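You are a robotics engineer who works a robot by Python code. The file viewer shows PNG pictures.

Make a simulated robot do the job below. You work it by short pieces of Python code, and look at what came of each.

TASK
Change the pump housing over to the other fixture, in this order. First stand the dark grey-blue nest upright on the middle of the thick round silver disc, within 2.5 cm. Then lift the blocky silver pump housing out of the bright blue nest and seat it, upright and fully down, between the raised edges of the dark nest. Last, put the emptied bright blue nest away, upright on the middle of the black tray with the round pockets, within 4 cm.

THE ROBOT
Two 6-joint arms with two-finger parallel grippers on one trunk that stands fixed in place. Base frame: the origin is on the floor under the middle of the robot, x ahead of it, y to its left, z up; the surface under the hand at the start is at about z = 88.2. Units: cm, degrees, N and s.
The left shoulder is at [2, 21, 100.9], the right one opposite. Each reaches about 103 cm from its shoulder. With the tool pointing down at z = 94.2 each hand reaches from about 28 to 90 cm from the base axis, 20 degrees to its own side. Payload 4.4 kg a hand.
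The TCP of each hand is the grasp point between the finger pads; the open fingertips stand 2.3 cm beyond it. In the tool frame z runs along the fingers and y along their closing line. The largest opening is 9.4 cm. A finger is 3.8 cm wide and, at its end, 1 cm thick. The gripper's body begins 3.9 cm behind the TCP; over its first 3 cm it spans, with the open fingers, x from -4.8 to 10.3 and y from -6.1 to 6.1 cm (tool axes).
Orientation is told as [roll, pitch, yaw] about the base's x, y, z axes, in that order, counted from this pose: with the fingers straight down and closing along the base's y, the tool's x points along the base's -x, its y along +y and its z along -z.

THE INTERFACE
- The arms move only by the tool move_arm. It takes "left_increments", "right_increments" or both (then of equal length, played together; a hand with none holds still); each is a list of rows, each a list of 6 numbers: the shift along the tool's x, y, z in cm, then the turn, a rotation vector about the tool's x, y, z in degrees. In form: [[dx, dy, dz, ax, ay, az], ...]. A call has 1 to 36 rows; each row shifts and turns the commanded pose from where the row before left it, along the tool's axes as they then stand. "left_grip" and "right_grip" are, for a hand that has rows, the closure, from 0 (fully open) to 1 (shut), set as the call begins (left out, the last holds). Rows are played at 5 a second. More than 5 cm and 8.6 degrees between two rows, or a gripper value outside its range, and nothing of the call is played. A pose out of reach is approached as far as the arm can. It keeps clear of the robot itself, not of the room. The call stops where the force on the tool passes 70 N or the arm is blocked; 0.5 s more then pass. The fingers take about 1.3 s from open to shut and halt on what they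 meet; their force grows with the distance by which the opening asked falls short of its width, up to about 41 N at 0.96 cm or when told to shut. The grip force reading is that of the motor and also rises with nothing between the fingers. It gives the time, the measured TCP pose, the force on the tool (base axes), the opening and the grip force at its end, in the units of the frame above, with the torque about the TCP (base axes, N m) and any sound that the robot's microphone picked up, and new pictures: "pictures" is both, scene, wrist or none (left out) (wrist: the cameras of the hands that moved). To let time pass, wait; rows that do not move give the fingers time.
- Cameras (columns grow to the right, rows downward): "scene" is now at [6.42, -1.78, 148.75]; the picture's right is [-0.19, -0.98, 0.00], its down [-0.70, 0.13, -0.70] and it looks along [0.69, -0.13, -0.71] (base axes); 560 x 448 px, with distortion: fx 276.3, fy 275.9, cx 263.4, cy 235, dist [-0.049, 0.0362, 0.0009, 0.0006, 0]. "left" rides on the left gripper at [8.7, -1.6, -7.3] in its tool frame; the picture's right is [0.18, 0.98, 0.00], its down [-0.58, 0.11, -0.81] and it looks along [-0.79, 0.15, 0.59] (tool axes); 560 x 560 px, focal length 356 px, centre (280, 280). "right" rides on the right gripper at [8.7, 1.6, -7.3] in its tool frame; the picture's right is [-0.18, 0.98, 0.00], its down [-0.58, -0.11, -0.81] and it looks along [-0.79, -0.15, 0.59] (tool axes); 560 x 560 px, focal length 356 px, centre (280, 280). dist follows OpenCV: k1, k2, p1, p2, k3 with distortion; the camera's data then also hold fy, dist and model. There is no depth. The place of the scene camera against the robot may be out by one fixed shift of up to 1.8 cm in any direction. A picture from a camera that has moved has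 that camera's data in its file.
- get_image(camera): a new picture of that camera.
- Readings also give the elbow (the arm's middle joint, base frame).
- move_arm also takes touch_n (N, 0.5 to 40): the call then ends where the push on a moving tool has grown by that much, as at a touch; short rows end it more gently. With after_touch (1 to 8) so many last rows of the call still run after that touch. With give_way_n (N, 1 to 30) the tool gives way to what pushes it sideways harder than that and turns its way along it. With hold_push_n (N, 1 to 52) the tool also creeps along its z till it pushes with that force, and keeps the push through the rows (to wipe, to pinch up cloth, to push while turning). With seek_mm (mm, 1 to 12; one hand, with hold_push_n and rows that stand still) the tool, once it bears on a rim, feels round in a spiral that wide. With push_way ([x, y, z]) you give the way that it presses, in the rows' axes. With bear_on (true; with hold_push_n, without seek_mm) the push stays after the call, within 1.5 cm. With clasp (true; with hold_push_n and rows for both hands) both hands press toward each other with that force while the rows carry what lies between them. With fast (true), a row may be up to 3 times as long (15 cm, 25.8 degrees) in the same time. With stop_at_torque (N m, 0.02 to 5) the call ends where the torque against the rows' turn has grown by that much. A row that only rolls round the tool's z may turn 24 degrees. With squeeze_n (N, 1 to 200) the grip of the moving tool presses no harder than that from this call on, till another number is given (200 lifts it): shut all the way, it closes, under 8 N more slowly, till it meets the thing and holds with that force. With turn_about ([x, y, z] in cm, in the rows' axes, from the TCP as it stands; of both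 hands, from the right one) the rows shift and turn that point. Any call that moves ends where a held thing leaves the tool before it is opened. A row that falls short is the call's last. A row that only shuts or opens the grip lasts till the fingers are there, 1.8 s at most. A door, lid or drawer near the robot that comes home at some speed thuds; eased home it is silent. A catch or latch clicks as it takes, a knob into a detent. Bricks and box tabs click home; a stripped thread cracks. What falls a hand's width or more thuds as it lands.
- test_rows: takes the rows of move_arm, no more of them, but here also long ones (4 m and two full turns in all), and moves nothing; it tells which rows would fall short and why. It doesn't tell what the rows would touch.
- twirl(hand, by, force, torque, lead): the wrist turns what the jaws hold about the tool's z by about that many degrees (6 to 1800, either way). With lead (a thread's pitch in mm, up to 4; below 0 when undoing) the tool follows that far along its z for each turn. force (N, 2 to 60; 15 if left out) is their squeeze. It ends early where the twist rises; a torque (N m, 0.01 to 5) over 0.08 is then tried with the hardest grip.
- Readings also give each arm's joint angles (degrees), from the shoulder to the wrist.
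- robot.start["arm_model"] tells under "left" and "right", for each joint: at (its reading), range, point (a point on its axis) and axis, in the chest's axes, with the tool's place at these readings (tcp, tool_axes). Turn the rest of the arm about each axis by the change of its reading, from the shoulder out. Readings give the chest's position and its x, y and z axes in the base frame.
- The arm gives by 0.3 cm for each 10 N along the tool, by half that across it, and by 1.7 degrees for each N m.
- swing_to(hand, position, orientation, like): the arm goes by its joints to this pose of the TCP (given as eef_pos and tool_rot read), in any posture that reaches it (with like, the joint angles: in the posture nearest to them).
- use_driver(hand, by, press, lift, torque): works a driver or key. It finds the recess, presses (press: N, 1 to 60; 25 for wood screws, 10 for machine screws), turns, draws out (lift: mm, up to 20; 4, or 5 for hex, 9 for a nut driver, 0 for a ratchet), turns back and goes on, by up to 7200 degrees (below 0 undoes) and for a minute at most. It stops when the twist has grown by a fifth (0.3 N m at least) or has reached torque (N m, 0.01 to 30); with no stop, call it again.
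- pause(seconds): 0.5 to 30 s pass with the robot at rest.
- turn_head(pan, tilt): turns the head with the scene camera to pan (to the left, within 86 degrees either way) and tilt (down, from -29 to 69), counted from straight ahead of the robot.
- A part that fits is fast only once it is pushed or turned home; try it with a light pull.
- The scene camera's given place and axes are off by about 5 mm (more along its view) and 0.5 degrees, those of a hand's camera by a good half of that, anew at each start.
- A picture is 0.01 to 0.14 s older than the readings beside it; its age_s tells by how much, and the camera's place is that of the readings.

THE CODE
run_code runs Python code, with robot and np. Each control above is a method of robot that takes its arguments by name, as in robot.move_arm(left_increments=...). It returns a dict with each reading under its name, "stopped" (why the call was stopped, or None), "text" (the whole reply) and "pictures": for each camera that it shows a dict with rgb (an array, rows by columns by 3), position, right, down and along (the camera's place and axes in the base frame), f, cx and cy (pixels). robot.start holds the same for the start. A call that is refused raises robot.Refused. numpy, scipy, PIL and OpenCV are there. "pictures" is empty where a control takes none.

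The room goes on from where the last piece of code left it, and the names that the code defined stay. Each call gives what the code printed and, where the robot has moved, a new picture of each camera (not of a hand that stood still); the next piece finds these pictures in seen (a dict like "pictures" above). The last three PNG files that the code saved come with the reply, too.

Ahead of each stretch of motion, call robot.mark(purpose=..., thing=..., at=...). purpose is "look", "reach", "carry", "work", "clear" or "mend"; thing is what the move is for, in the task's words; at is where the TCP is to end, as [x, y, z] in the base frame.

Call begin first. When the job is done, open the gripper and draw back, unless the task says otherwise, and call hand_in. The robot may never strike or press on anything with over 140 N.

Request:
begin()

```text
The code runs in /workdir/runs/start0.
clock: 0.0
left_eef_pos: [64.01, 35.04, 120.41]
left_tool_rot: [0.0, 0.0, -0.1]
left_wrist_force: [-0.1, -0.3, 0.7]
left_wrist_torque: [0.02, 0.02, 0.0]
left_gripper_width: 9.37
left_grip_force: 0.1
left_joint angles: [-5.8, 25.9, 0.0, 75.0, -20.1, 81.7, 9.1]
left_elbow: [26.04, 32.36, 139.67]
right_eef_pos: [65.45, -20.74, 121.14]
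right_tool_rot: [-0.1, 0.0, 0.0]
right_wrist_force: [0.3, -0.7, 0.1]
right_wrist_torque: [-0.01, -0.04, 0.0]
right_gripper_width: 9.41
right_grip_force: 0.2
right_joint angles: [-17.7, 30.0, 0.0, 74.1, -19.2, 82.7, 21.4]
right_elbow: [27.88, -25.94, 140.02]
chest position: [-0.02, -0.03, 100.72]
chest axes: [[1.0, 0.0, 0.0], [0.0, 1.0, 0.0], [0.0, 0.0, 1.0]]
head pan, tilt: [-10.7, 45.6]
at 0 s; pictures: scene, right, left
```

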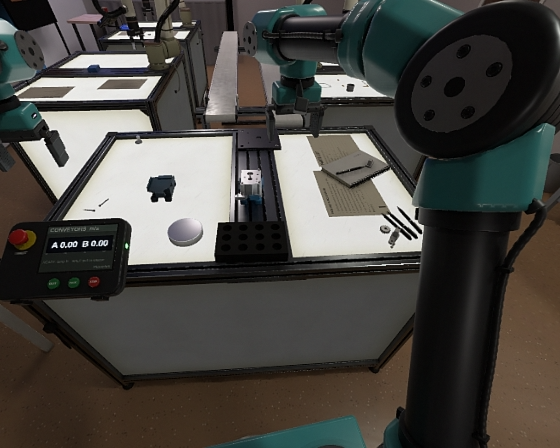

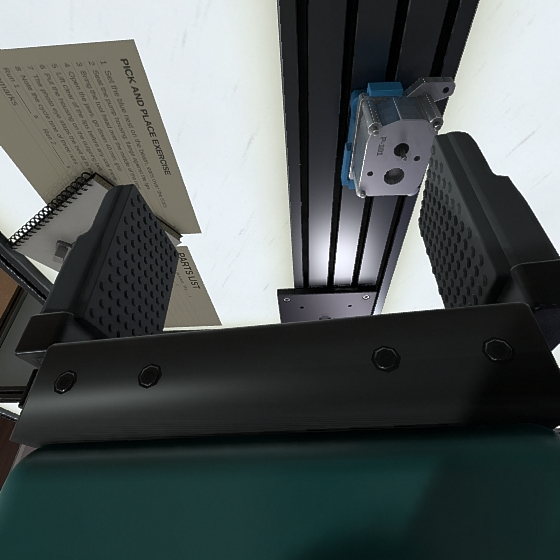

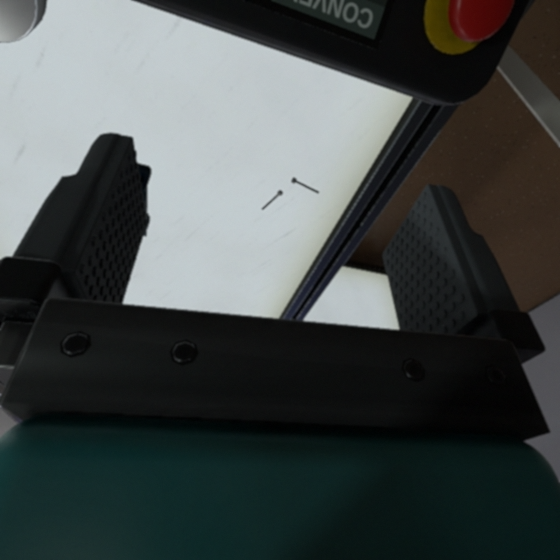

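```python
import numpy as np, cv2
from PIL import Image
S=robot.start
print(S.keys())
for k,v in S['pictures'].items():
    print(k,{a:(b if a!='rgb' else b.shape) for a,b in v.items()})
print(S['arm_model'])
def crop(p,box,scale,name):
    im=Image.fromarray(p['rgb']).crop(box)
    im=im.resize((int(im.width*scale),int(im.height*scale)),Image.BICUBIC); im.save(name); return im
crop(S['pictures']['scene'],(120,130,320,290),5,'a.png')
crop(S['pictures']['right'],(310,40,490,220),5,'b.png')
```

```text
dict_keys(['stopped', 'text', 'clock', 'left_eef_pos', 'left_tool_rot', 'left_wrist_force', 'left_wrist_torque', 'left_gripper_width', 'left_grip_force', 'left_joint angles', 'left_elbow', 'right_eef_pos', 'right_tool_rot', 'right_wrist_force', 'right_wrist_torque', 'right_gripper_width', 'right_grip_force', 'right_joint angles', 'right_elbow', 'chest position', 'chest axes', 'head pan, tilt', 'pictures', 'arm_model'])
scene {'position': array([  6.42,  -1.78, 148.75]), 'right': array([-0.1857, -0.9826,  0.    ]), 'down': array([-0.7024,  0.1328, -0.6993]), 'along': array([ 0.6871, -0.1299, -0.7149]), 'f': 276.3, 'cx': 263.4, 'cy': 235.0, 'fy': 275.9, 'dist': array([-0.049 ,  0.0362,  0.0009,  0.0006,  0.    ]), 'model': 'radial', 'age_s': 0.042, 'rgb': (448, 560, 3)}
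right {'position': array([ 56.58, -19.13, 128.49]), 'right': array([ 0.1847,  0.9828, -0.0015]), 'down': array([ 0.5824, -0.1082,  0.8057]), 'along': array([ 0.7917, -0.1497, -0.5923]), 'f': 356.4, 'cx': 280.0, 'cy': 280.0, 'age_s': 0.05, 'rgb': (560, 560, 3)}
left {'position': array([ 55.18,  33.26, 127.55]), 'right': array([-0.1833,  0.9831, -0.0026]), 'down': array([0.5807, 0.1104, 0.8066]), 'along': array([ 0.7932,  0.1463, -0.5911]), 'f': 356.4, 'cx': 280.0, 'cy': 280.0, 'age_s': 0.024, 'rgb': (560, 560, 3)}
{'left': {'at': [-5.79, 25.87, 0.0, 75.02, -20.08, 81.65, 9.11], 'range': [[-129.0, 129.0], [-84.0, 118.0], [0.0, 0.0], [2.0, 147.0], [-164.0, 164.0], [-115.0, 115.0], [-172.0, 172.0]], 'point': [[2.0, 14.84, -16.77], [2.0, 20.96, 0.0], [8.09, 24.71, 12.07], [25.97, 32.49, 38.68], [38.32, 31.93, 40.79], [64.05, 34.93, 37.16], [64.06, 34.92, 30.16]], 'axis': [[0.0, 0.3429, 0.9394], [0.1009, 0.9346, -0.3412], [0.0, 0.0, 0.0], [0.1009, 0.9346, -0.3412], [-0.977, 0.1578, 0.1435], [0.1592, 0.9872, -0.0015], [-0.0015, 0.0018, 1.0]], 'slides': [False, False, False, False, False, False, False], 'tcp': [64.08, 34.9, 19.46], 'tool_axes': [[-1.0, 0.0009, -0.0015], [0.0009, 1.0, -0.0018], [0.0015, -0.0018, -1.0]]}, 'right': {'at': [-17.75, 30.0, 0.0, 74.11, -19.23, 82.66, 21.36], 'range': [[-129.0, 129.0], [-84.0, 118.0], [0.0, 0.0], [2.0, 147.0], [-164.0, 164.0], [-115.0, 115.0], [-172.0, 172.0]], 'point': [[2.0, -14.84, -16.77], [2.0, -20.96, 0.0], [8.68, -23.12, 12.14], [27.65, -26.43, 38.93], [39.55, -23.23, 41.25], [65.39, -20.71, 38.04], [65.39, -20.71, 31.04]], 'axis': [[0.0, 0.3429, -0.9394], [-0.3048, 0.8947, 0.3266], [0.0, 0.0, 0.0], [-0.3048, 0.8947, 0.3266], [0.9237, 0.3613, -0.1277], [-0.3643, 0.9313, 0.0], [0.0001, 0.0, -1.0]], 'slides': [False, False, False,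 False, False, False, False], 'tcp': [65.39, -20.71, 20.34], 'tool_axes': [[-1.0, 0.0, -0.0001], [0.0, 1.0, 0.0], [0.0001, 0.0, -1.0]]}}
at 0 s; pictures: a.png, b.png
```

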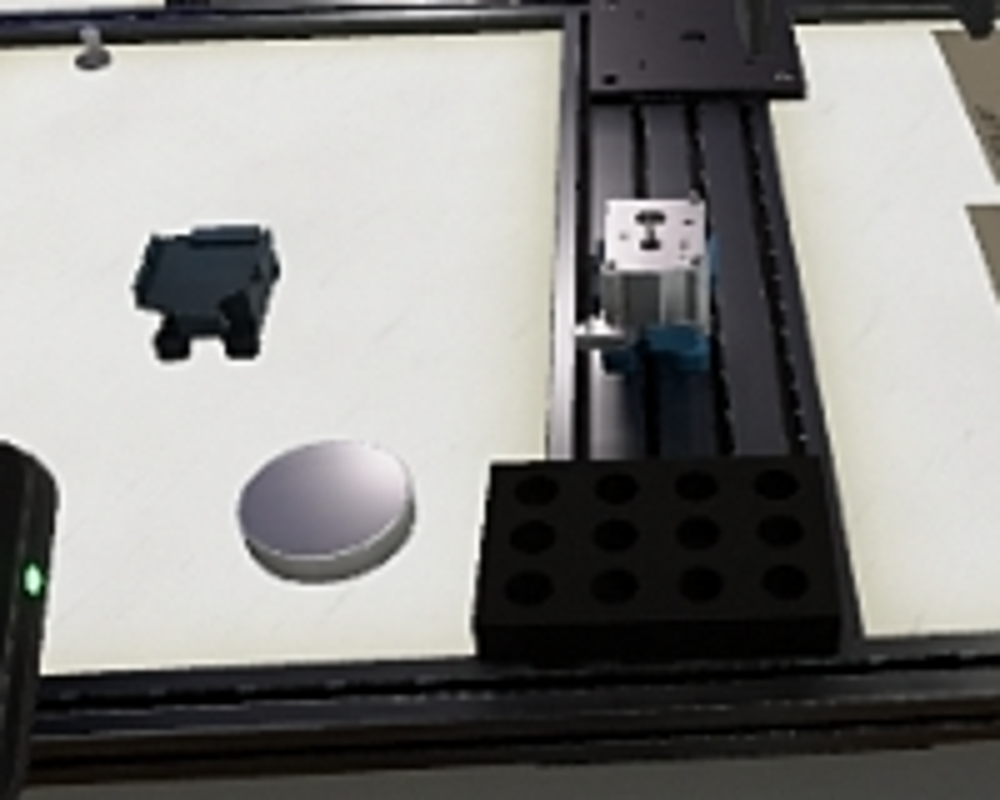

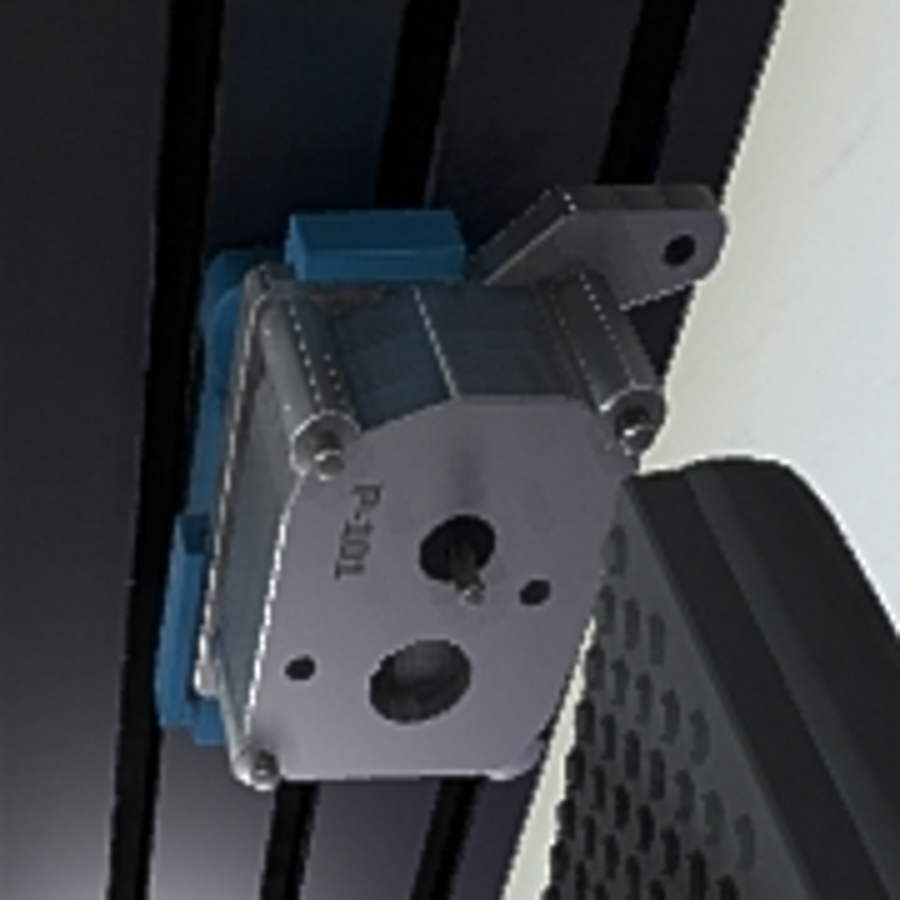

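```python
def ray(p,u,v):
    if 'dist' in p:
        K=np.array([[p['f'],0,p['cx']],[0,p.get('fy',p['f']),p['cy']],[0,0,1]])
        x,y=cv2.undistortPoints(np.array([[[u,v]]],float),K,np.array(p['dist']))[0,0]
    else:
        x=(u-p['cx'])/p['f']; y=(v-p['cy'])/p['f']
    d=p['right']*x+p['down']*y+p['along']
    return np.array(p['position'],float),d/np.linalg.norm(d)
def onz(p,u,v,z):
    o,d=ray(p,u,v); return o+d*(z-o[2])/d[2]
def proj(p,P):
    P=np.atleast_2d(P)-p['position']
    c=np.stack([P@p['right'],P@p['down'],P@p['along']],1)
    K=np.array([[p['f'],0,p['cx']],[0,p.get('fy',p['f']),p['cy']],[0,0,1]])
    return cv2.projectPoints(c,np.zeros(3),np.zeros(3),K,np.array(p.get('dist',np.zeros(5)),float))[0][:,0]
def tri(*obs):
    A=np.zeros((3,3));b=np.zeros(3);rs=[]
    for p,u,v in obs:
        o,d=ray(p,u,v);M=np.eye(3)-np.outer(d,d);A+=M;b+=M@o;rs.append((o,M))
    X=np.linalg.solve(A,b)
    return X,[round(float(np.linalg.norm(M@(X-o))),2) for o,M in rs]
np.set_printoptions(precision=2,suppress=True)
sc=S['pictures']['scene'];r0=S['pictures']['right'];l0=S['pictures']['left']
def A(x,y): return (120+(x+.5)/5-.5,130+(y+.5)/5-.5)
def B(x,y): return (310+(x+.5)/5-.5,40+(y+.5)/5-.5)
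print('big hole',tri((sc,*A(650,218)),(r0,*B(420,682))))
print('shaft hole',tri((sc,*A(650,244)),(r0,*B(457,548))))
print('ear hole',tri((sc,*A(592,328)),(r0,*B(680,248))))
print('plate corner L',tri((sc,*A(590,93)),(r0,376,291)))
print('plate corner R',tri((sc,*A(803,93)),(r0,278,289)))
print('screw',tri((sc,*(102.5,205.5)),(l0,280,192)),tri((sc,93.5,210),(l0,294,181)))
for n,(x,y) in dict(nest=(205,275),nestfoot=(172,358),nestfoot2=(243,358),disc=(326,500),discb=(326,582),t1=(492,463),t2=(822,458),t3=(838,617),t4=(476,622),t5=(476,660)).items():
    print(n,[onz(sc,*A(x,y),z) for z in (88.2,90.2,92.2)])
crop(sc,(135,160,190,215),16,'a.png')
crop(l0,(0,0,200,280),4,'b.png')
```

```text
big hole (array([ 80.73, -11.85,  99.74]), [0.59, 0.59])
shaft hole (array([ 77.69, -11.41,  99.88]), [0.59, 0.59])
ear hole (array([74.77, -7.16, 96.23]), [0.53, 0.53])
plate corner L (array([114.95, -11.35,  90.45]), [0.5, 0.5])
plate corner R (array([107.06, -28.41,  93.06]), [0.67, 0.67])
screw (array([86.78, 38.74, 89.6 ]), [0.4, 0.4]) (array([83.26, 40.08, 91.06]), [0.13, 0.13])
nest [array([98.  , 20.37, 88.2 ]), array([94.97, 19.64, 90.2 ]), array([91.95, 18.91, 92.2 ])]
nestfoot [array([88.14, 21.93, 88.2 ]), array([85.44, 21.14, 90.2 ]), array([82.74, 20.36, 92.2 ])]
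nestfoot2 [array([87.17, 16.97, 88.2 ]), array([84.5 , 16.35, 90.2 ]), array([81.83, 15.73, 92.2 ])]
disc [array([71.54, 11.02, 88.2 ]), array([69.39, 10.6 , 90.2 ]), array([67.24, 10.18, 92.2 ])]
discb [array([64.46, 10.95, 88.2 ]), array([62.55, 10.53, 90.2 ]), array([60.63, 10.11, 92.2 ])]
t1 [array([73. ,  0.5, 88.2]), array([70.8 ,  0.42, 90.2 ]), array([68.6 ,  0.35, 92.2 ])]
t2 [array([ 69.51, -20.47,  88.2 ]), array([ 67.42, -19.85,  90.2 ]), array([ 65.34, -19.23,  92.2 ])]
t3 [array([ 56.2 , -18.17,  88.2 ]), array([ 54.56, -17.63,  90.2 ]), array([ 52.91, -17.09,  92.2 ])]
t4 [array([59.69,  2.38, 88.2 ]), array([57.93,  2.24, 90.2 ]), array([56.17,  2.1 , 92.2 ])]
t5 [array([56.88,  2.56, 88.2 ]), array([55.21,  2.42, 90.2 ]), array([53.54,  2.28, 92.2 ])]
at 0 s; pictures: a.png, b.png
```

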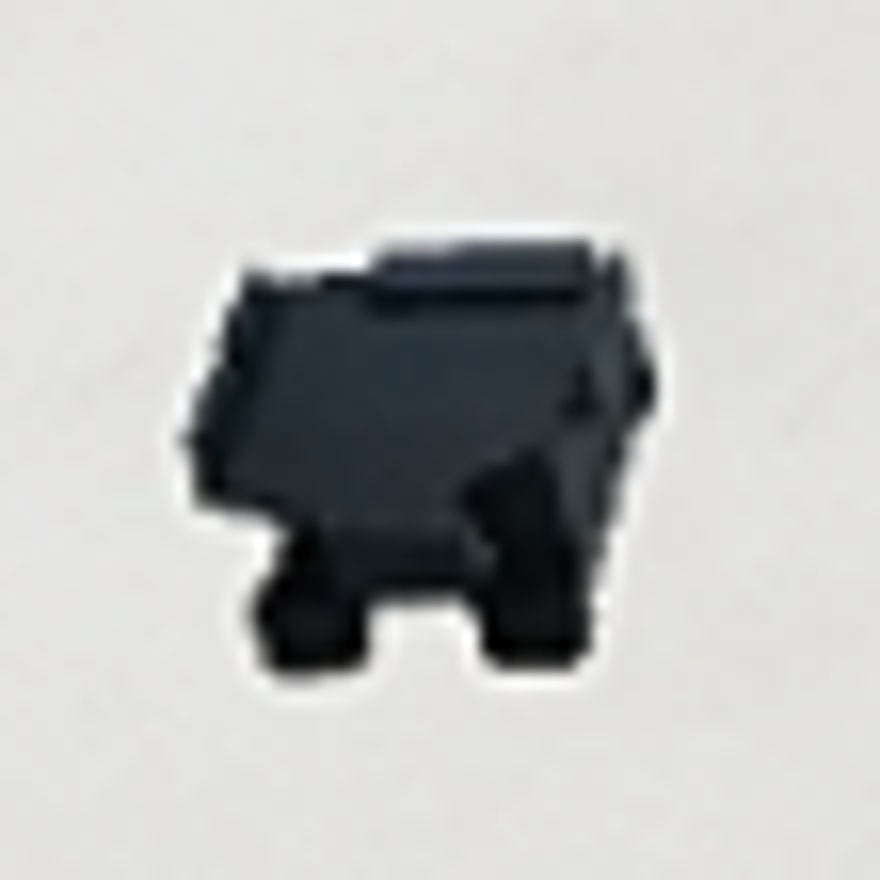

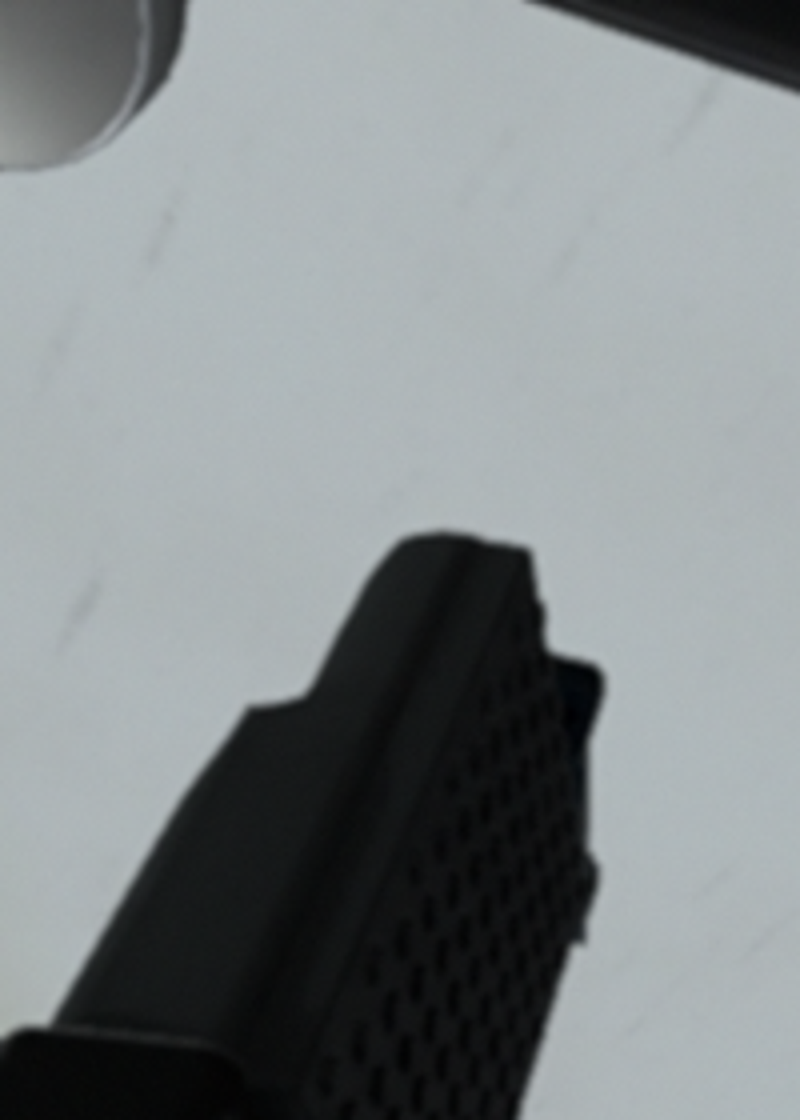

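```python
from scipy.spatial.transform import Rotation as Rot
print('estop',tri((sc,19,238),(l0,482,5)))
print('estop y',tri((sc,22,240),(l0,468,12)))
print('CONV C',tri((sc,50,229),(l0,365,18)))
print('screw1',tri((sc,102,205.5),(l0,280,192)),tri((sc,107,199.5),(l0,263,209)))
print('screw2',tri((sc,93.5,210.5),(l0,294,181)),tri((sc,85,209.5),(l0,318,192)))
R0=np.diag([-1.,1,-1])
def Rof(rpy): return Rot.from_euler('xyz',rpy,degrees=True).as_matrix()@R0
def plan(p0,Ra,wps,step=3.0,astep=6.0):
    rows=[];p=np.array(p0,float);R=Ra.copy()
    for w in wps:
        q=np.array(w[0],float);Rb=Rof(w[1]) if np.shape(w[1])==(3,) else w[1]
        st=w[2] if len(w)>2 else step
        rv=Rot.from_matrix(R.T@Rb).as_rotvec()
        n=max(1,int(np.ceil(max(np.linalg.norm(q-p)/st,np.degrees(np.linalg.norm(rv))/astep)-1e-6)))
        d=(q-p)/n
        for i in range(n):
            rows.append(list(R.T@d)+list(np.degrees(rv/n)));R=R@Rot.from_rotvec(rv/n).as_matrix()
        p=q
    return [[float(x) for x in r] for r in rows]
for tgt,rpy in [((87,19,93),(0,0,0)),((89,19,93),(0,0,0)),((87,19,105),(0,0,0)),((87,19,93),(0,0,90)),((78,19,108),(0,0,0))]:
    rows=plan(S['left_eef_pos'],Rof(S['left_tool_rot']),[(tgt,rpy)],4,8)
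    print(tgt,rpy,robot.test_rows(left_increments=rows)['text'])
ims=[robot.get_image(camera='scene') for i in range(12)]
print(ims[0].keys())
```

```text
estop (array([ 59.98,  45.85, 103.1 ]), [0.15, 0.15])
estop y (array([ 60.63,  46.03, 101.84]), [0.3, 0.3])
CONV C (array([ 61.64,  39.55, 103.38]), [0.22, 0.22])
screw1 (array([86.54, 38.73, 89.84]), [0.36, 0.36]) (array([88.87, 37.05, 90.68]), [0.02, 0.02])
screw2 (array([83.39, 40.17, 90.82]), [0.07, 0.07]) (array([85.23, 43.71, 90.12]), [0.24, 0.24])
(87, 19, 93) (0, 0, 0) left hand would fall short: row 10 (row 10: the arm is stretched; short by 1.6 cm and 0.0 degrees; no clear posture reaches the last pose from here; it does with the tool turned by [21.0, -21.0, 0.0] degrees about the base axes)
(89, 19, 93) (0, 0, 0) left hand would fall short: row 10, 11 (row 10: the arm is stretched; short by 1.7 cm and 0.0 degrees; no clear posture reaches the last pose from here; it does with the tool turned by [0.0, -30.0, 0.0] degrees about the base axes)
(87, 19, 105) (0, 0, 0) left hand would fall short: row 7, 8 (row 7: the arm is stretched; short by 1.0 cm and 0.0 degrees; no clear posture reaches the last pose from here; it does with the tool turned by [0.0, -30.0, 0.0] degrees about the base axes)
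(87, 19, 93) (0, 0, 90) left hand would fall short: row 12 (row 12: the arm is stretched; short by 1.5 cm and 3.0 degrees; no clear posture reaches the last pose from here; it does with the tool turned by [0.0, -30.0, 0.0] degrees about the base axes)
(78, 19, 108) (0, 0, 0) every row is in reach
dict_keys(['stopped', 'text', 'taken', 'pictures'])
at 0 s; pictures: scene
```

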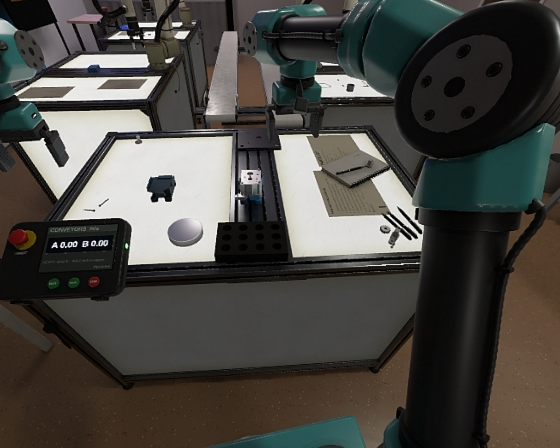

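```python
def avg(cam,n=10):
    ps=[robot.get_image(camera=cam)['pictures'][cam] for i in range(n)]
    p=dict(ps[-1]);p['f32']=np.mean([q['rgb'].astype(np.float32) for q in ps],0);p['rgb']=np.clip(p['f32']+.5,0,255).astype(np.uint8);return p
def gcrop(p,box,scale,name,gamma=1.0,gain=1.0,grid=0):
    a=p.get('f32',p['rgb'].astype(np.float32))[box[1]:box[3],box[0]:box[2]]
    a=cv2.resize(a,None,fx=scale,fy=scale,interpolation=cv2.INTER_CUBIC)
    a=(np.clip(a*gain/255,0,1)**gamma*255).astype(np.uint8).copy()
    if grid:
        for u in range((box[0]//grid+1)*grid,box[2],grid):
            x=int((u-box[0]+.5)*scale);cv2.line(a,(x,0),(x,8),(255,0,0),1);cv2.putText(a,str(u),(x-12,20),0,0.4,(255,0,0),1)
        for v in range((box[1]//grid+1)*grid,box[3],grid):
            y=int((v-box[1]+.5)*scale);cv2.line(a,(0,y),(8,y),(255,0,0),1);cv2.putText(a,str(v),(10,y+4),0,0.4,(255,0,0),1)
    if name: Image.fromarray(a).save(name)
    return a
sc=avg('scene',12);r0=avg('right',8);l0=avg('left',4)
gcrop(sc,(135,160,190,215),16,'a.png',0.55,1.5,10)
gcrop(sc,(205,155,300,275),8,'b.png',0.55,1.3,10)
gcrop(r0,(320,60,470,210),6,'c.png',0.7,1.2,10)
```

```text
at 0 s; pictures: a.png, b.png, c.png
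```

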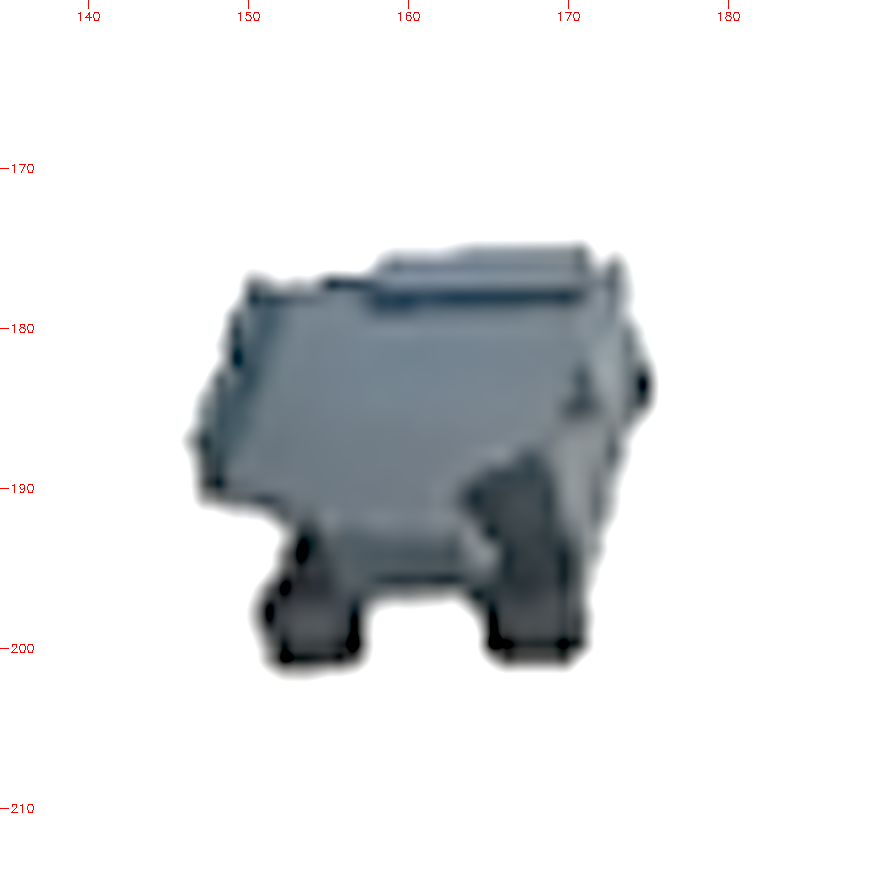

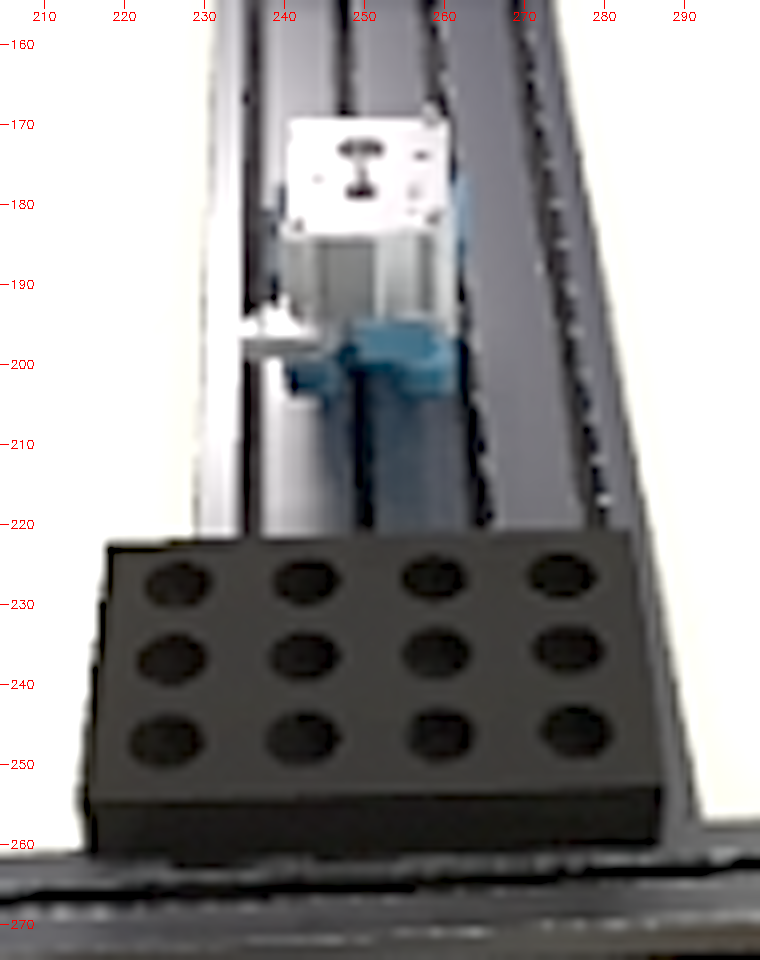

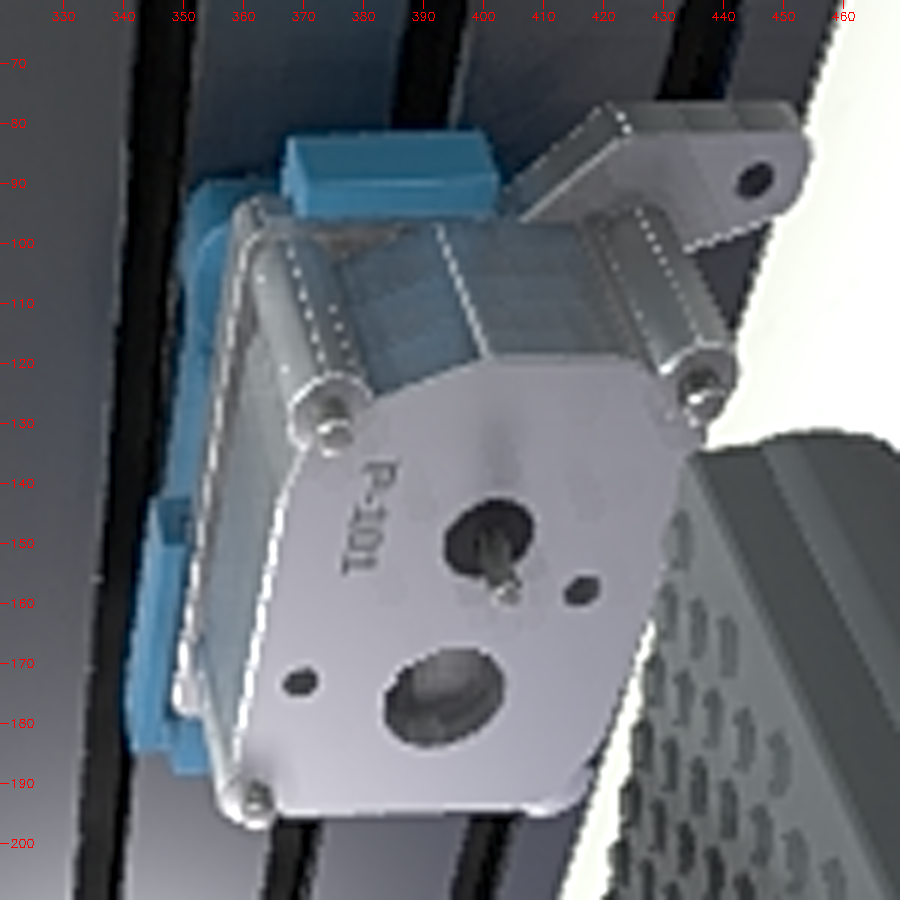

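```python
st=dict(S)
cmd={h:(np.array(S[h+'_eef_pos'],float),Rof(S[h+'_tool_rot'])) for h in('left','right')}
def show(r,h):
    print({k:r[k] for k in ['stopped','clock',h+'_eef_pos',h+'_tool_rot',h+'_wrist_force',h+'_wrist_torque',h+'_gripper_width',h+'_grip_force',h+'_joint angles'] if k in r})
def go(h,wps,grip=None,step=3.0,astep=6.0,test=False,pad=0,**kw):
    global st
    rows=plan(st[h+'_eef_pos'],Rof(st[h+'_tool_rot']),wps,step,astep)+[[0.]*6]*pad
    if test:
        print(len(rows),robot.test_rows(**{h+'_increments':rows})['text']);return
    a={h+'_increments':rows}
    if grip is not None:a[h+'_grip']=grip
    r=robot.move_arm(**a,**kw);st.update(r);show(r,h);return r
for p in (-10,-15,-20):
  for x in (87,89,91):
    print(p,x,end=' ');go('left',[((x,18.5,92),(0,p,-10))],test=True,step=4)
robot.mark(purpose='reach',thing='dark grey-blue nest',at=[77,20.5,109])
r=go('left',[((77,20.5,109),(0,-8,-10))])
l1=avg('left',8)
gcrop(l1,(130,40,430,300),3.4,'a.png',0.6,1.3,20)
```

```text
-10 87 11 every row is in reach
-10 89 11 every row is in reach
-10 91 11 left hand would fall short: row 11 (row 11: the arm is stretched; short by 3.3 cm and 1.0 degrees; no clear posture reaches the last pose from here; it does with the tool turned by [-5.0, -30.0, 0.0] degrees about the base axes)
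-15 87 11 every row is in reach
-15 89 11 every row is in reach
-15 91 11 every row is in reach
-20 87 11 every row is in reach
-20 89 11 every row is in reach
-20 91 11 every row is in reach
{'stopped': None, 'clock': 2.1, 'left_eef_pos': [77.03, 20.46, 109.2], 'left_tool_rot': [-0.3, -8.0, -10.1], 'left_wrist_force': [0.6, 0.6, -0.1], 'left_wrist_torque': [-0.02, 0.01, 0.01], 'left_gripper_width': 9.37, 'left_grip_force': 0.1, 'left_joint angles': [-12.1, 44.7, 0.0, 65.0, -21.1, 67.7, 8.3]}
at 2 s; pictures: scene, left, a.png
```

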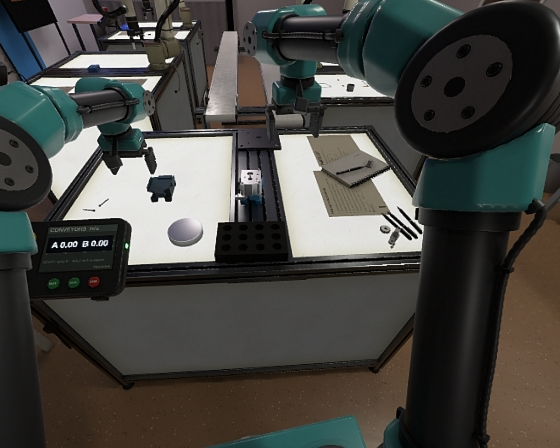

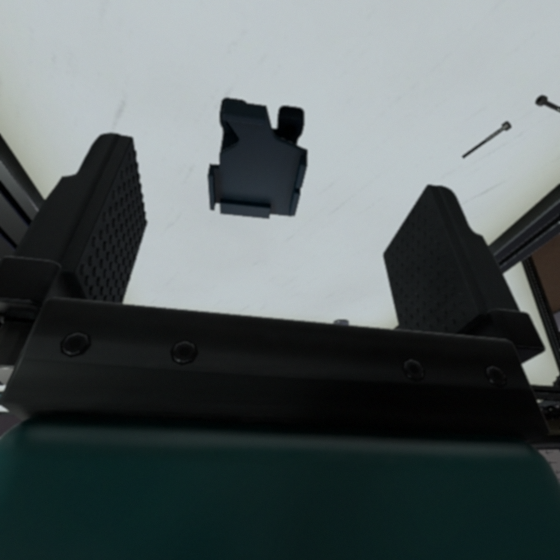

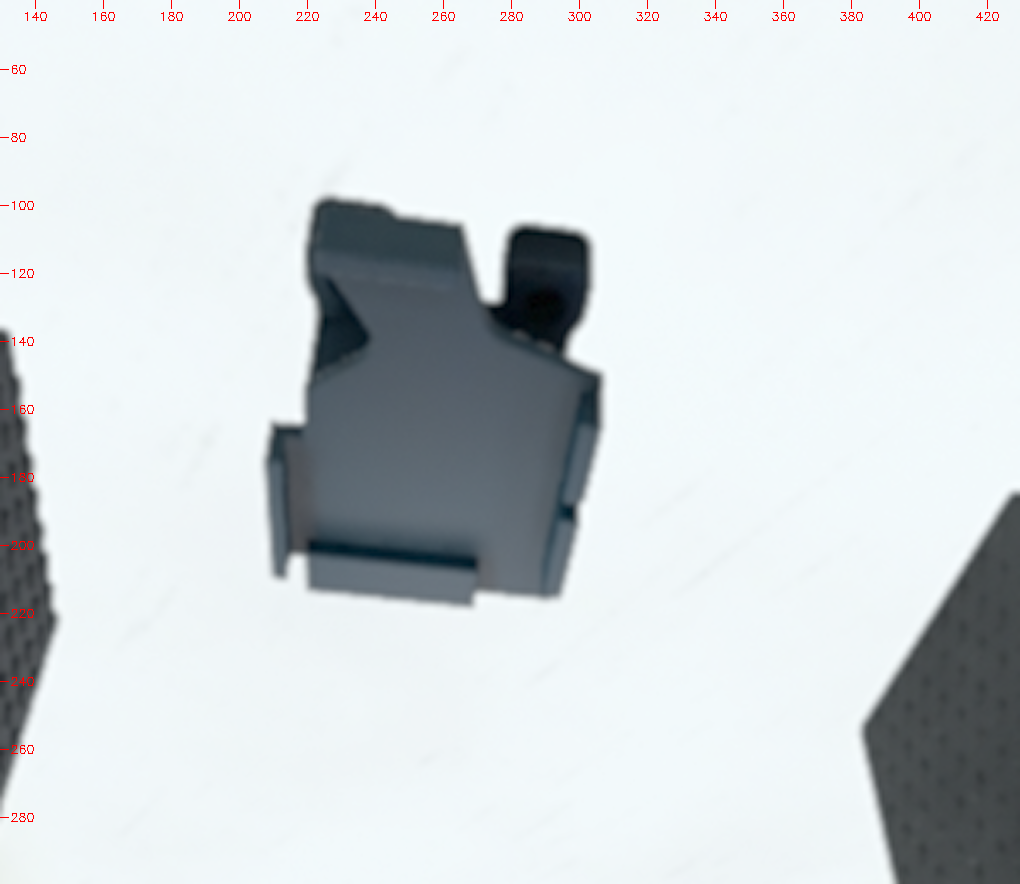

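```python
print('screw heads',tri((l0,280,192),(l1,506.5,126)),tri((l0,294,181),(l1,541.5,101)),tri((l0,263,209),(l1,463,157)))
gcrop(l1,(195,85,325,230),7,'a.png',0.6,2.5,10)
gcrop(l0,(120,150,170,250),8,'b.png',0.6,2.5,10)
for n,a,b in [('far wall top far-left',(268.5,217),(158.5,175.5)),('far wall top far-right',(220.3,212.7),(171,174.7)),('leftwall far',(294,215),(150,176.7)),('foot L',(291,106),(154,201.5)),('foot R',(233,98.5),(168,201)),('left near top',(305.5,163),(146.5,187))]:
    print(n,tri((l1,*a),(sc,*b)))
```

```text
screw heads (array([87.17, 39.12, 88.73]), [0.05, 0.05]) (array([84.94, 40.61, 88.69]), [0.02, 0.02]) (array([91.02, 37.3 , 88.31]), [0.01, 0.01])
far wall top far-left (array([92.75, 19.03, 95.1 ]), [0.33, 0.33])
far wall top far-right (array([92.46, 14.74, 95.03]), [0.34, 0.34])
leftwall far (array([90.42, 21.27, 96.55]), [0.23, 0.23])
foot L (array([84.33, 20.86, 90.9 ]), [0.0, 0.0])
foot R (array([84.27, 16.41, 90.39]), [0.09, 0.09])
left near top (array([84.66, 21.81, 96.59]), [0.17, 0.17])
at 2 s; pictures: a.png, b.png
```

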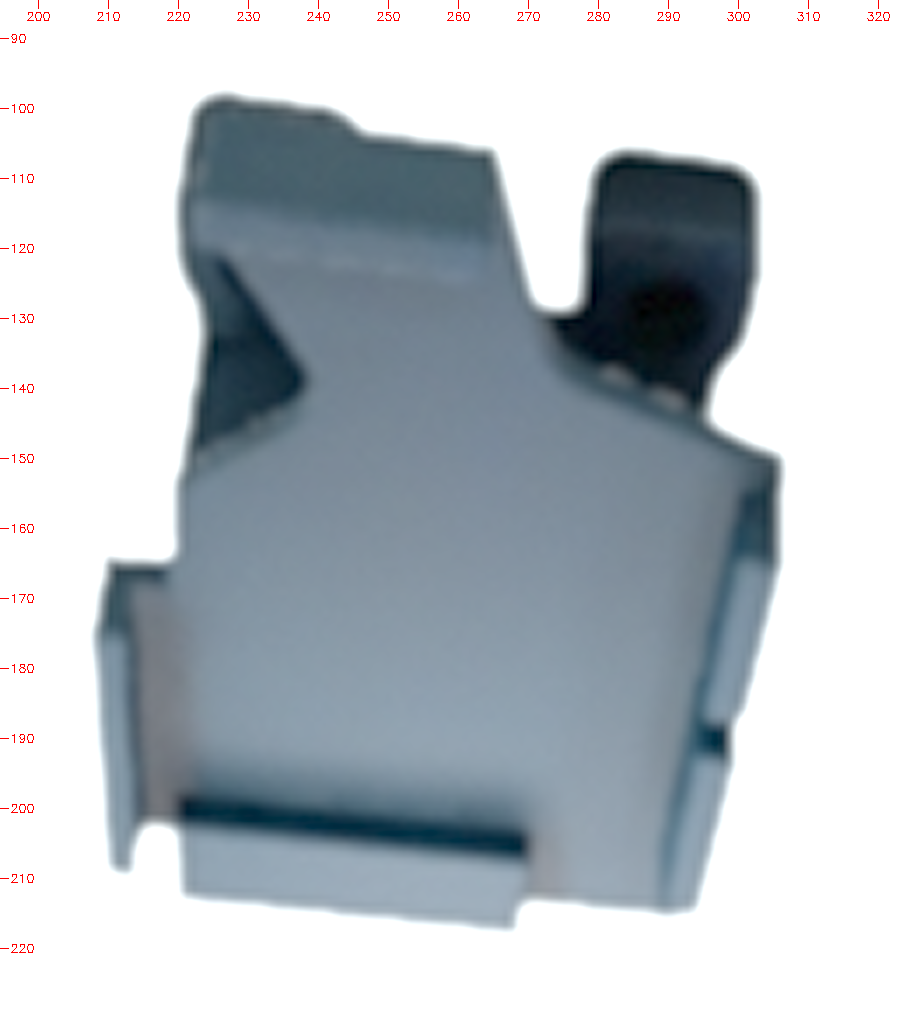

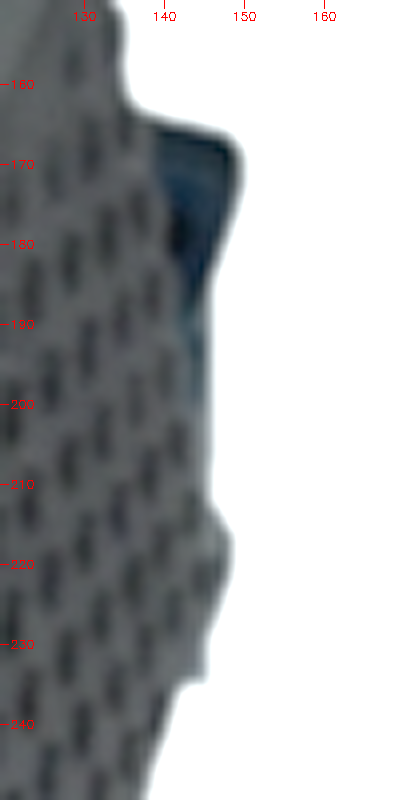

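```python
pts1=dict(farTL=(268,217),farTR=(221,212.3),farTinL=(269.5,207),farTinR=(220.5,202.3),Lfar_o=(294,214.5),Lnear_o=(305.5,164.5),Lnear_i=(300,164),Lfar_i=(289,214),Rnear_o=(208.3,175),Rnear_i=(212.5,175.5),Rfar_o=(210.3,208.5),Rfar_i=(213,209),nearTL_o=(266.5,118),nearTR_o=(222,113.5))
for z in (92.5,93.5):
    print(z)
    for k,v in pts1.items(): print(' ',k,onz(l1,*v,z))
print(onz(l1,281,106,88.25),onz(l1,301,108.5,88.25),onz(l1,225,98.5,88.25))
print('foot corner',tri((l0,149,167.5),(l1,302,109)), 'Lfar',tri((l0,145,234.5),(l1,294,214.5)),'Lnear',tri((l0,148.5,217),(l1,305.5,164.5)))
for P,uv in [((87.17,39.12,88.7),(102,205.5)),((84.94,40.61,88.69),(93.5,210.5))]: print(proj(sc,P),uv)
gcrop(sc,(75,190,120,220),16,'a.png',1,1,10)
```

```text
92.5
  farTL [95.55 18.95 92.5 ]
  farTR [95.02 14.29 92.5 ]
  farTinL [94.02 19.13 92.5 ]
  farTinR [93.53 14.45 92.5 ]
  Lfar_o [95.05 21.54 92.5 ]
  Lnear_o [88.51 22.23 92.5 ]
  Lnear_i [88.48 21.77 92.5 ]
  Lfar_i [94.99 21.05 92.5 ]
  Rnear_o [90.01 13.88 92.5 ]
  Rnear_i [90.05 14.24 92.5 ]
  Rfar_o [94.49 13.32 92.5 ]
  Rfar_i [94.55 13.57 92.5 ]
  nearTL_o [84.2 19.1 92.5]
  nearTR_o [83.92 15.91 92.5 ]
93.5
  farTL [94.3  19.03 93.5 ]
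  farTR [93.79 14.57 93.5 ]
  farTinL [92.83 19.2  93.5 ]
  farTinR [92.36 14.73 93.5 ]
  Lfar_o [93.81 21.5  93.5 ]
  Lnear_o [87.57 22.16 93.5 ]
  Lnear_i [87.53 21.72 93.5 ]
  Lfar_i [93.76 21.03 93.5 ]
  Rnear_o [88.99 14.18 93.5 ]
  Rnear_i [89.04 14.53 93.5 ]
  Rfar_o [93.28 13.64 93.5 ]
  Rfar_i [93.34 13.88 93.5 ]
  nearTL_o [83.44 19.17 93.5 ]
  nearTR_o [83.18 16.12 93.5 ]
[86.24 20.05 88.25] [86.43 21.72 88.25] [85.69 15.45 88.25]
foot corner (array([86.15, 21.8 , 88.82]), [0.07, 0.07]) Lfar (array([93.8 , 21.5 , 93.56]), [0.04, 0.04]) Lnear (array([88.94, 22.37, 93.52]), [1.02, 1.02])
[[101.96 207.93]] (102, 205.5)
[[ 95.88 212.71]] (93.5, 210.5)
at 2 s; pictures: a.png
```

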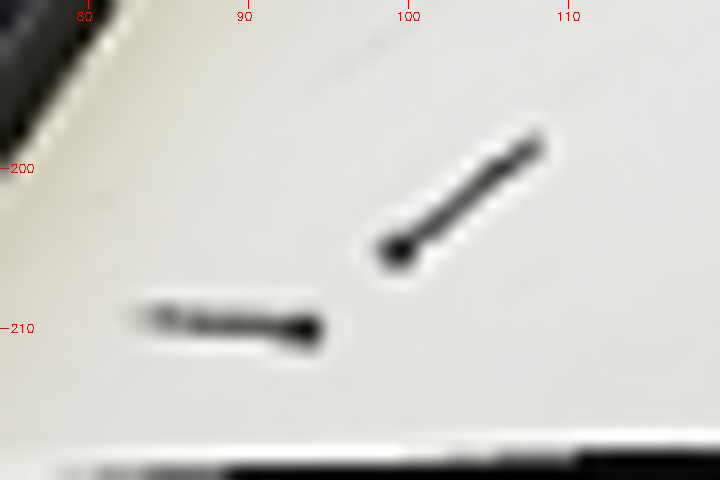

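```python
go('left',[((86,18.4,101),(0,-15,-6.3)),((90.6,17.9,93.3),(0,-15,-6.3))],test=True)
robot.mark(purpose='reach',thing='dark grey-blue nest',at=[86.5,18.4,100.5])
r=go('left',[((86.5,18.4,100.5),(0,-15,-6.3))],step=2.5)
l2=avg('left',10)
gcrop(l2,(170,20,400,280),4.2,'a.png',0.6,2.2,10)
```

```text
8 every row is in reach
{'stopped': None, 'clock': 3.8, 'left_eef_pos': [86.54, 18.37, 100.35], 'left_tool_rot': [0.0, -15.1, -6.4], 'left_wrist_force': [0.3, 0.7, 0.7], 'left_wrist_torque': [-0.01, 0.01, -0.02], 'left_gripper_width': 9.37, 'left_grip_force': 0.1, 'left_joint angles': [-10.1, 60.4, 0.0, 47.2, -23.0, 62.1, 10.1]}
at 4 s; pictures: scene, left, a.png
```

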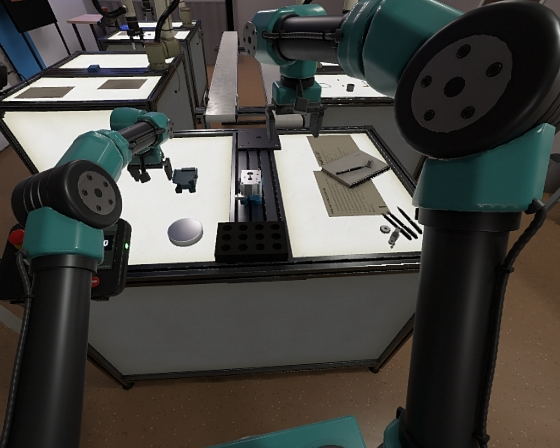

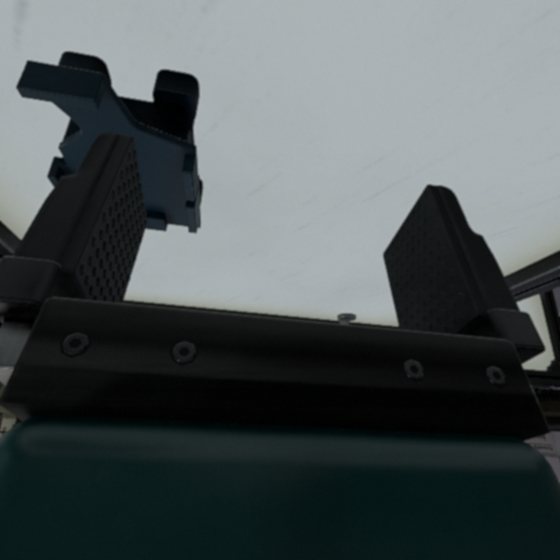

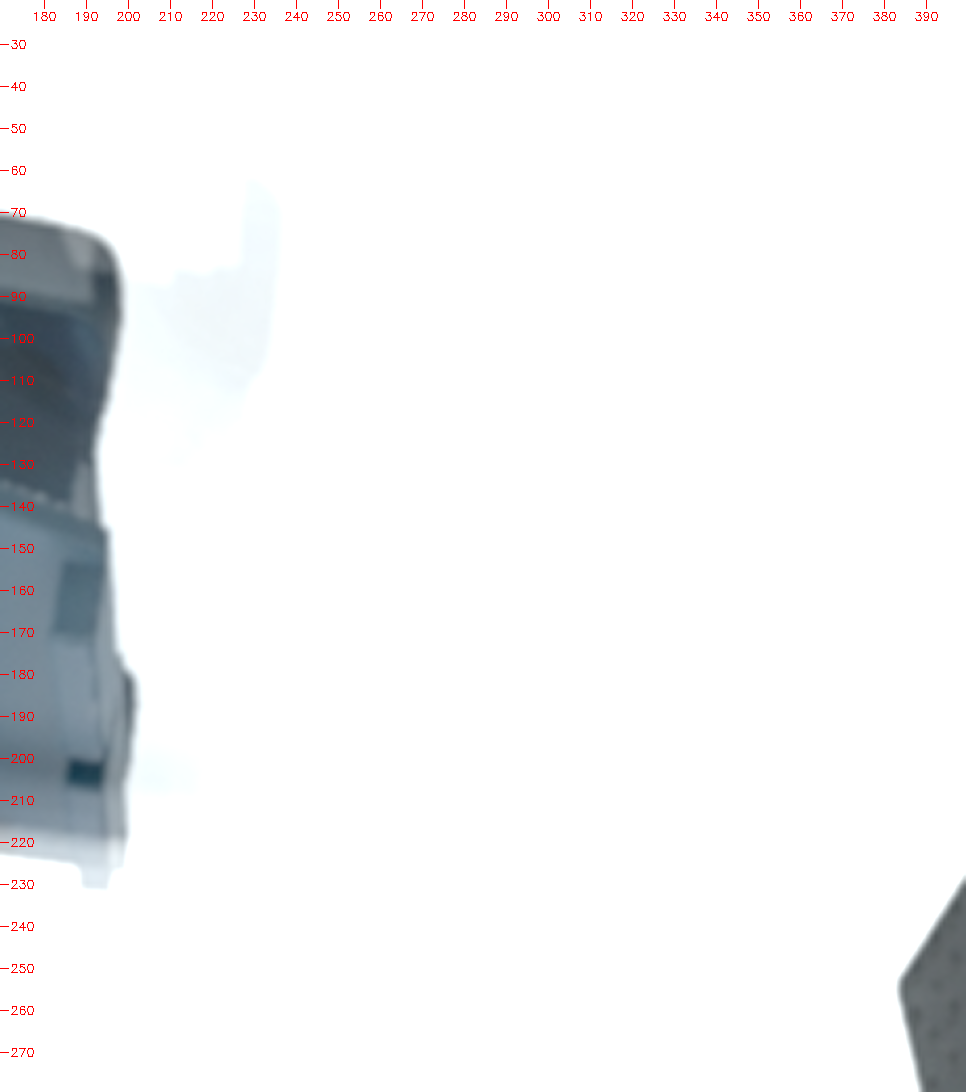

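```python
import time
a=robot.get_image(camera='left');print(a['text'],a['taken'])
time.sleep(1)
l2=avg('left',10);sc2=avg('scene',10)
print(np.abs(l2['f32']-a['pictures']['left']['rgb'])[30:250,0:260].mean())
gcrop(l2,(0,30,230,260),4.4,'a.png',0.6,2.2,10)
gcrop(sc2,(120,140,300,275),5.5,'b.png',0.8,1.1,10)
```

```text
taken 
2.3917394
at 4 s; pictures: a.png, b.png
```

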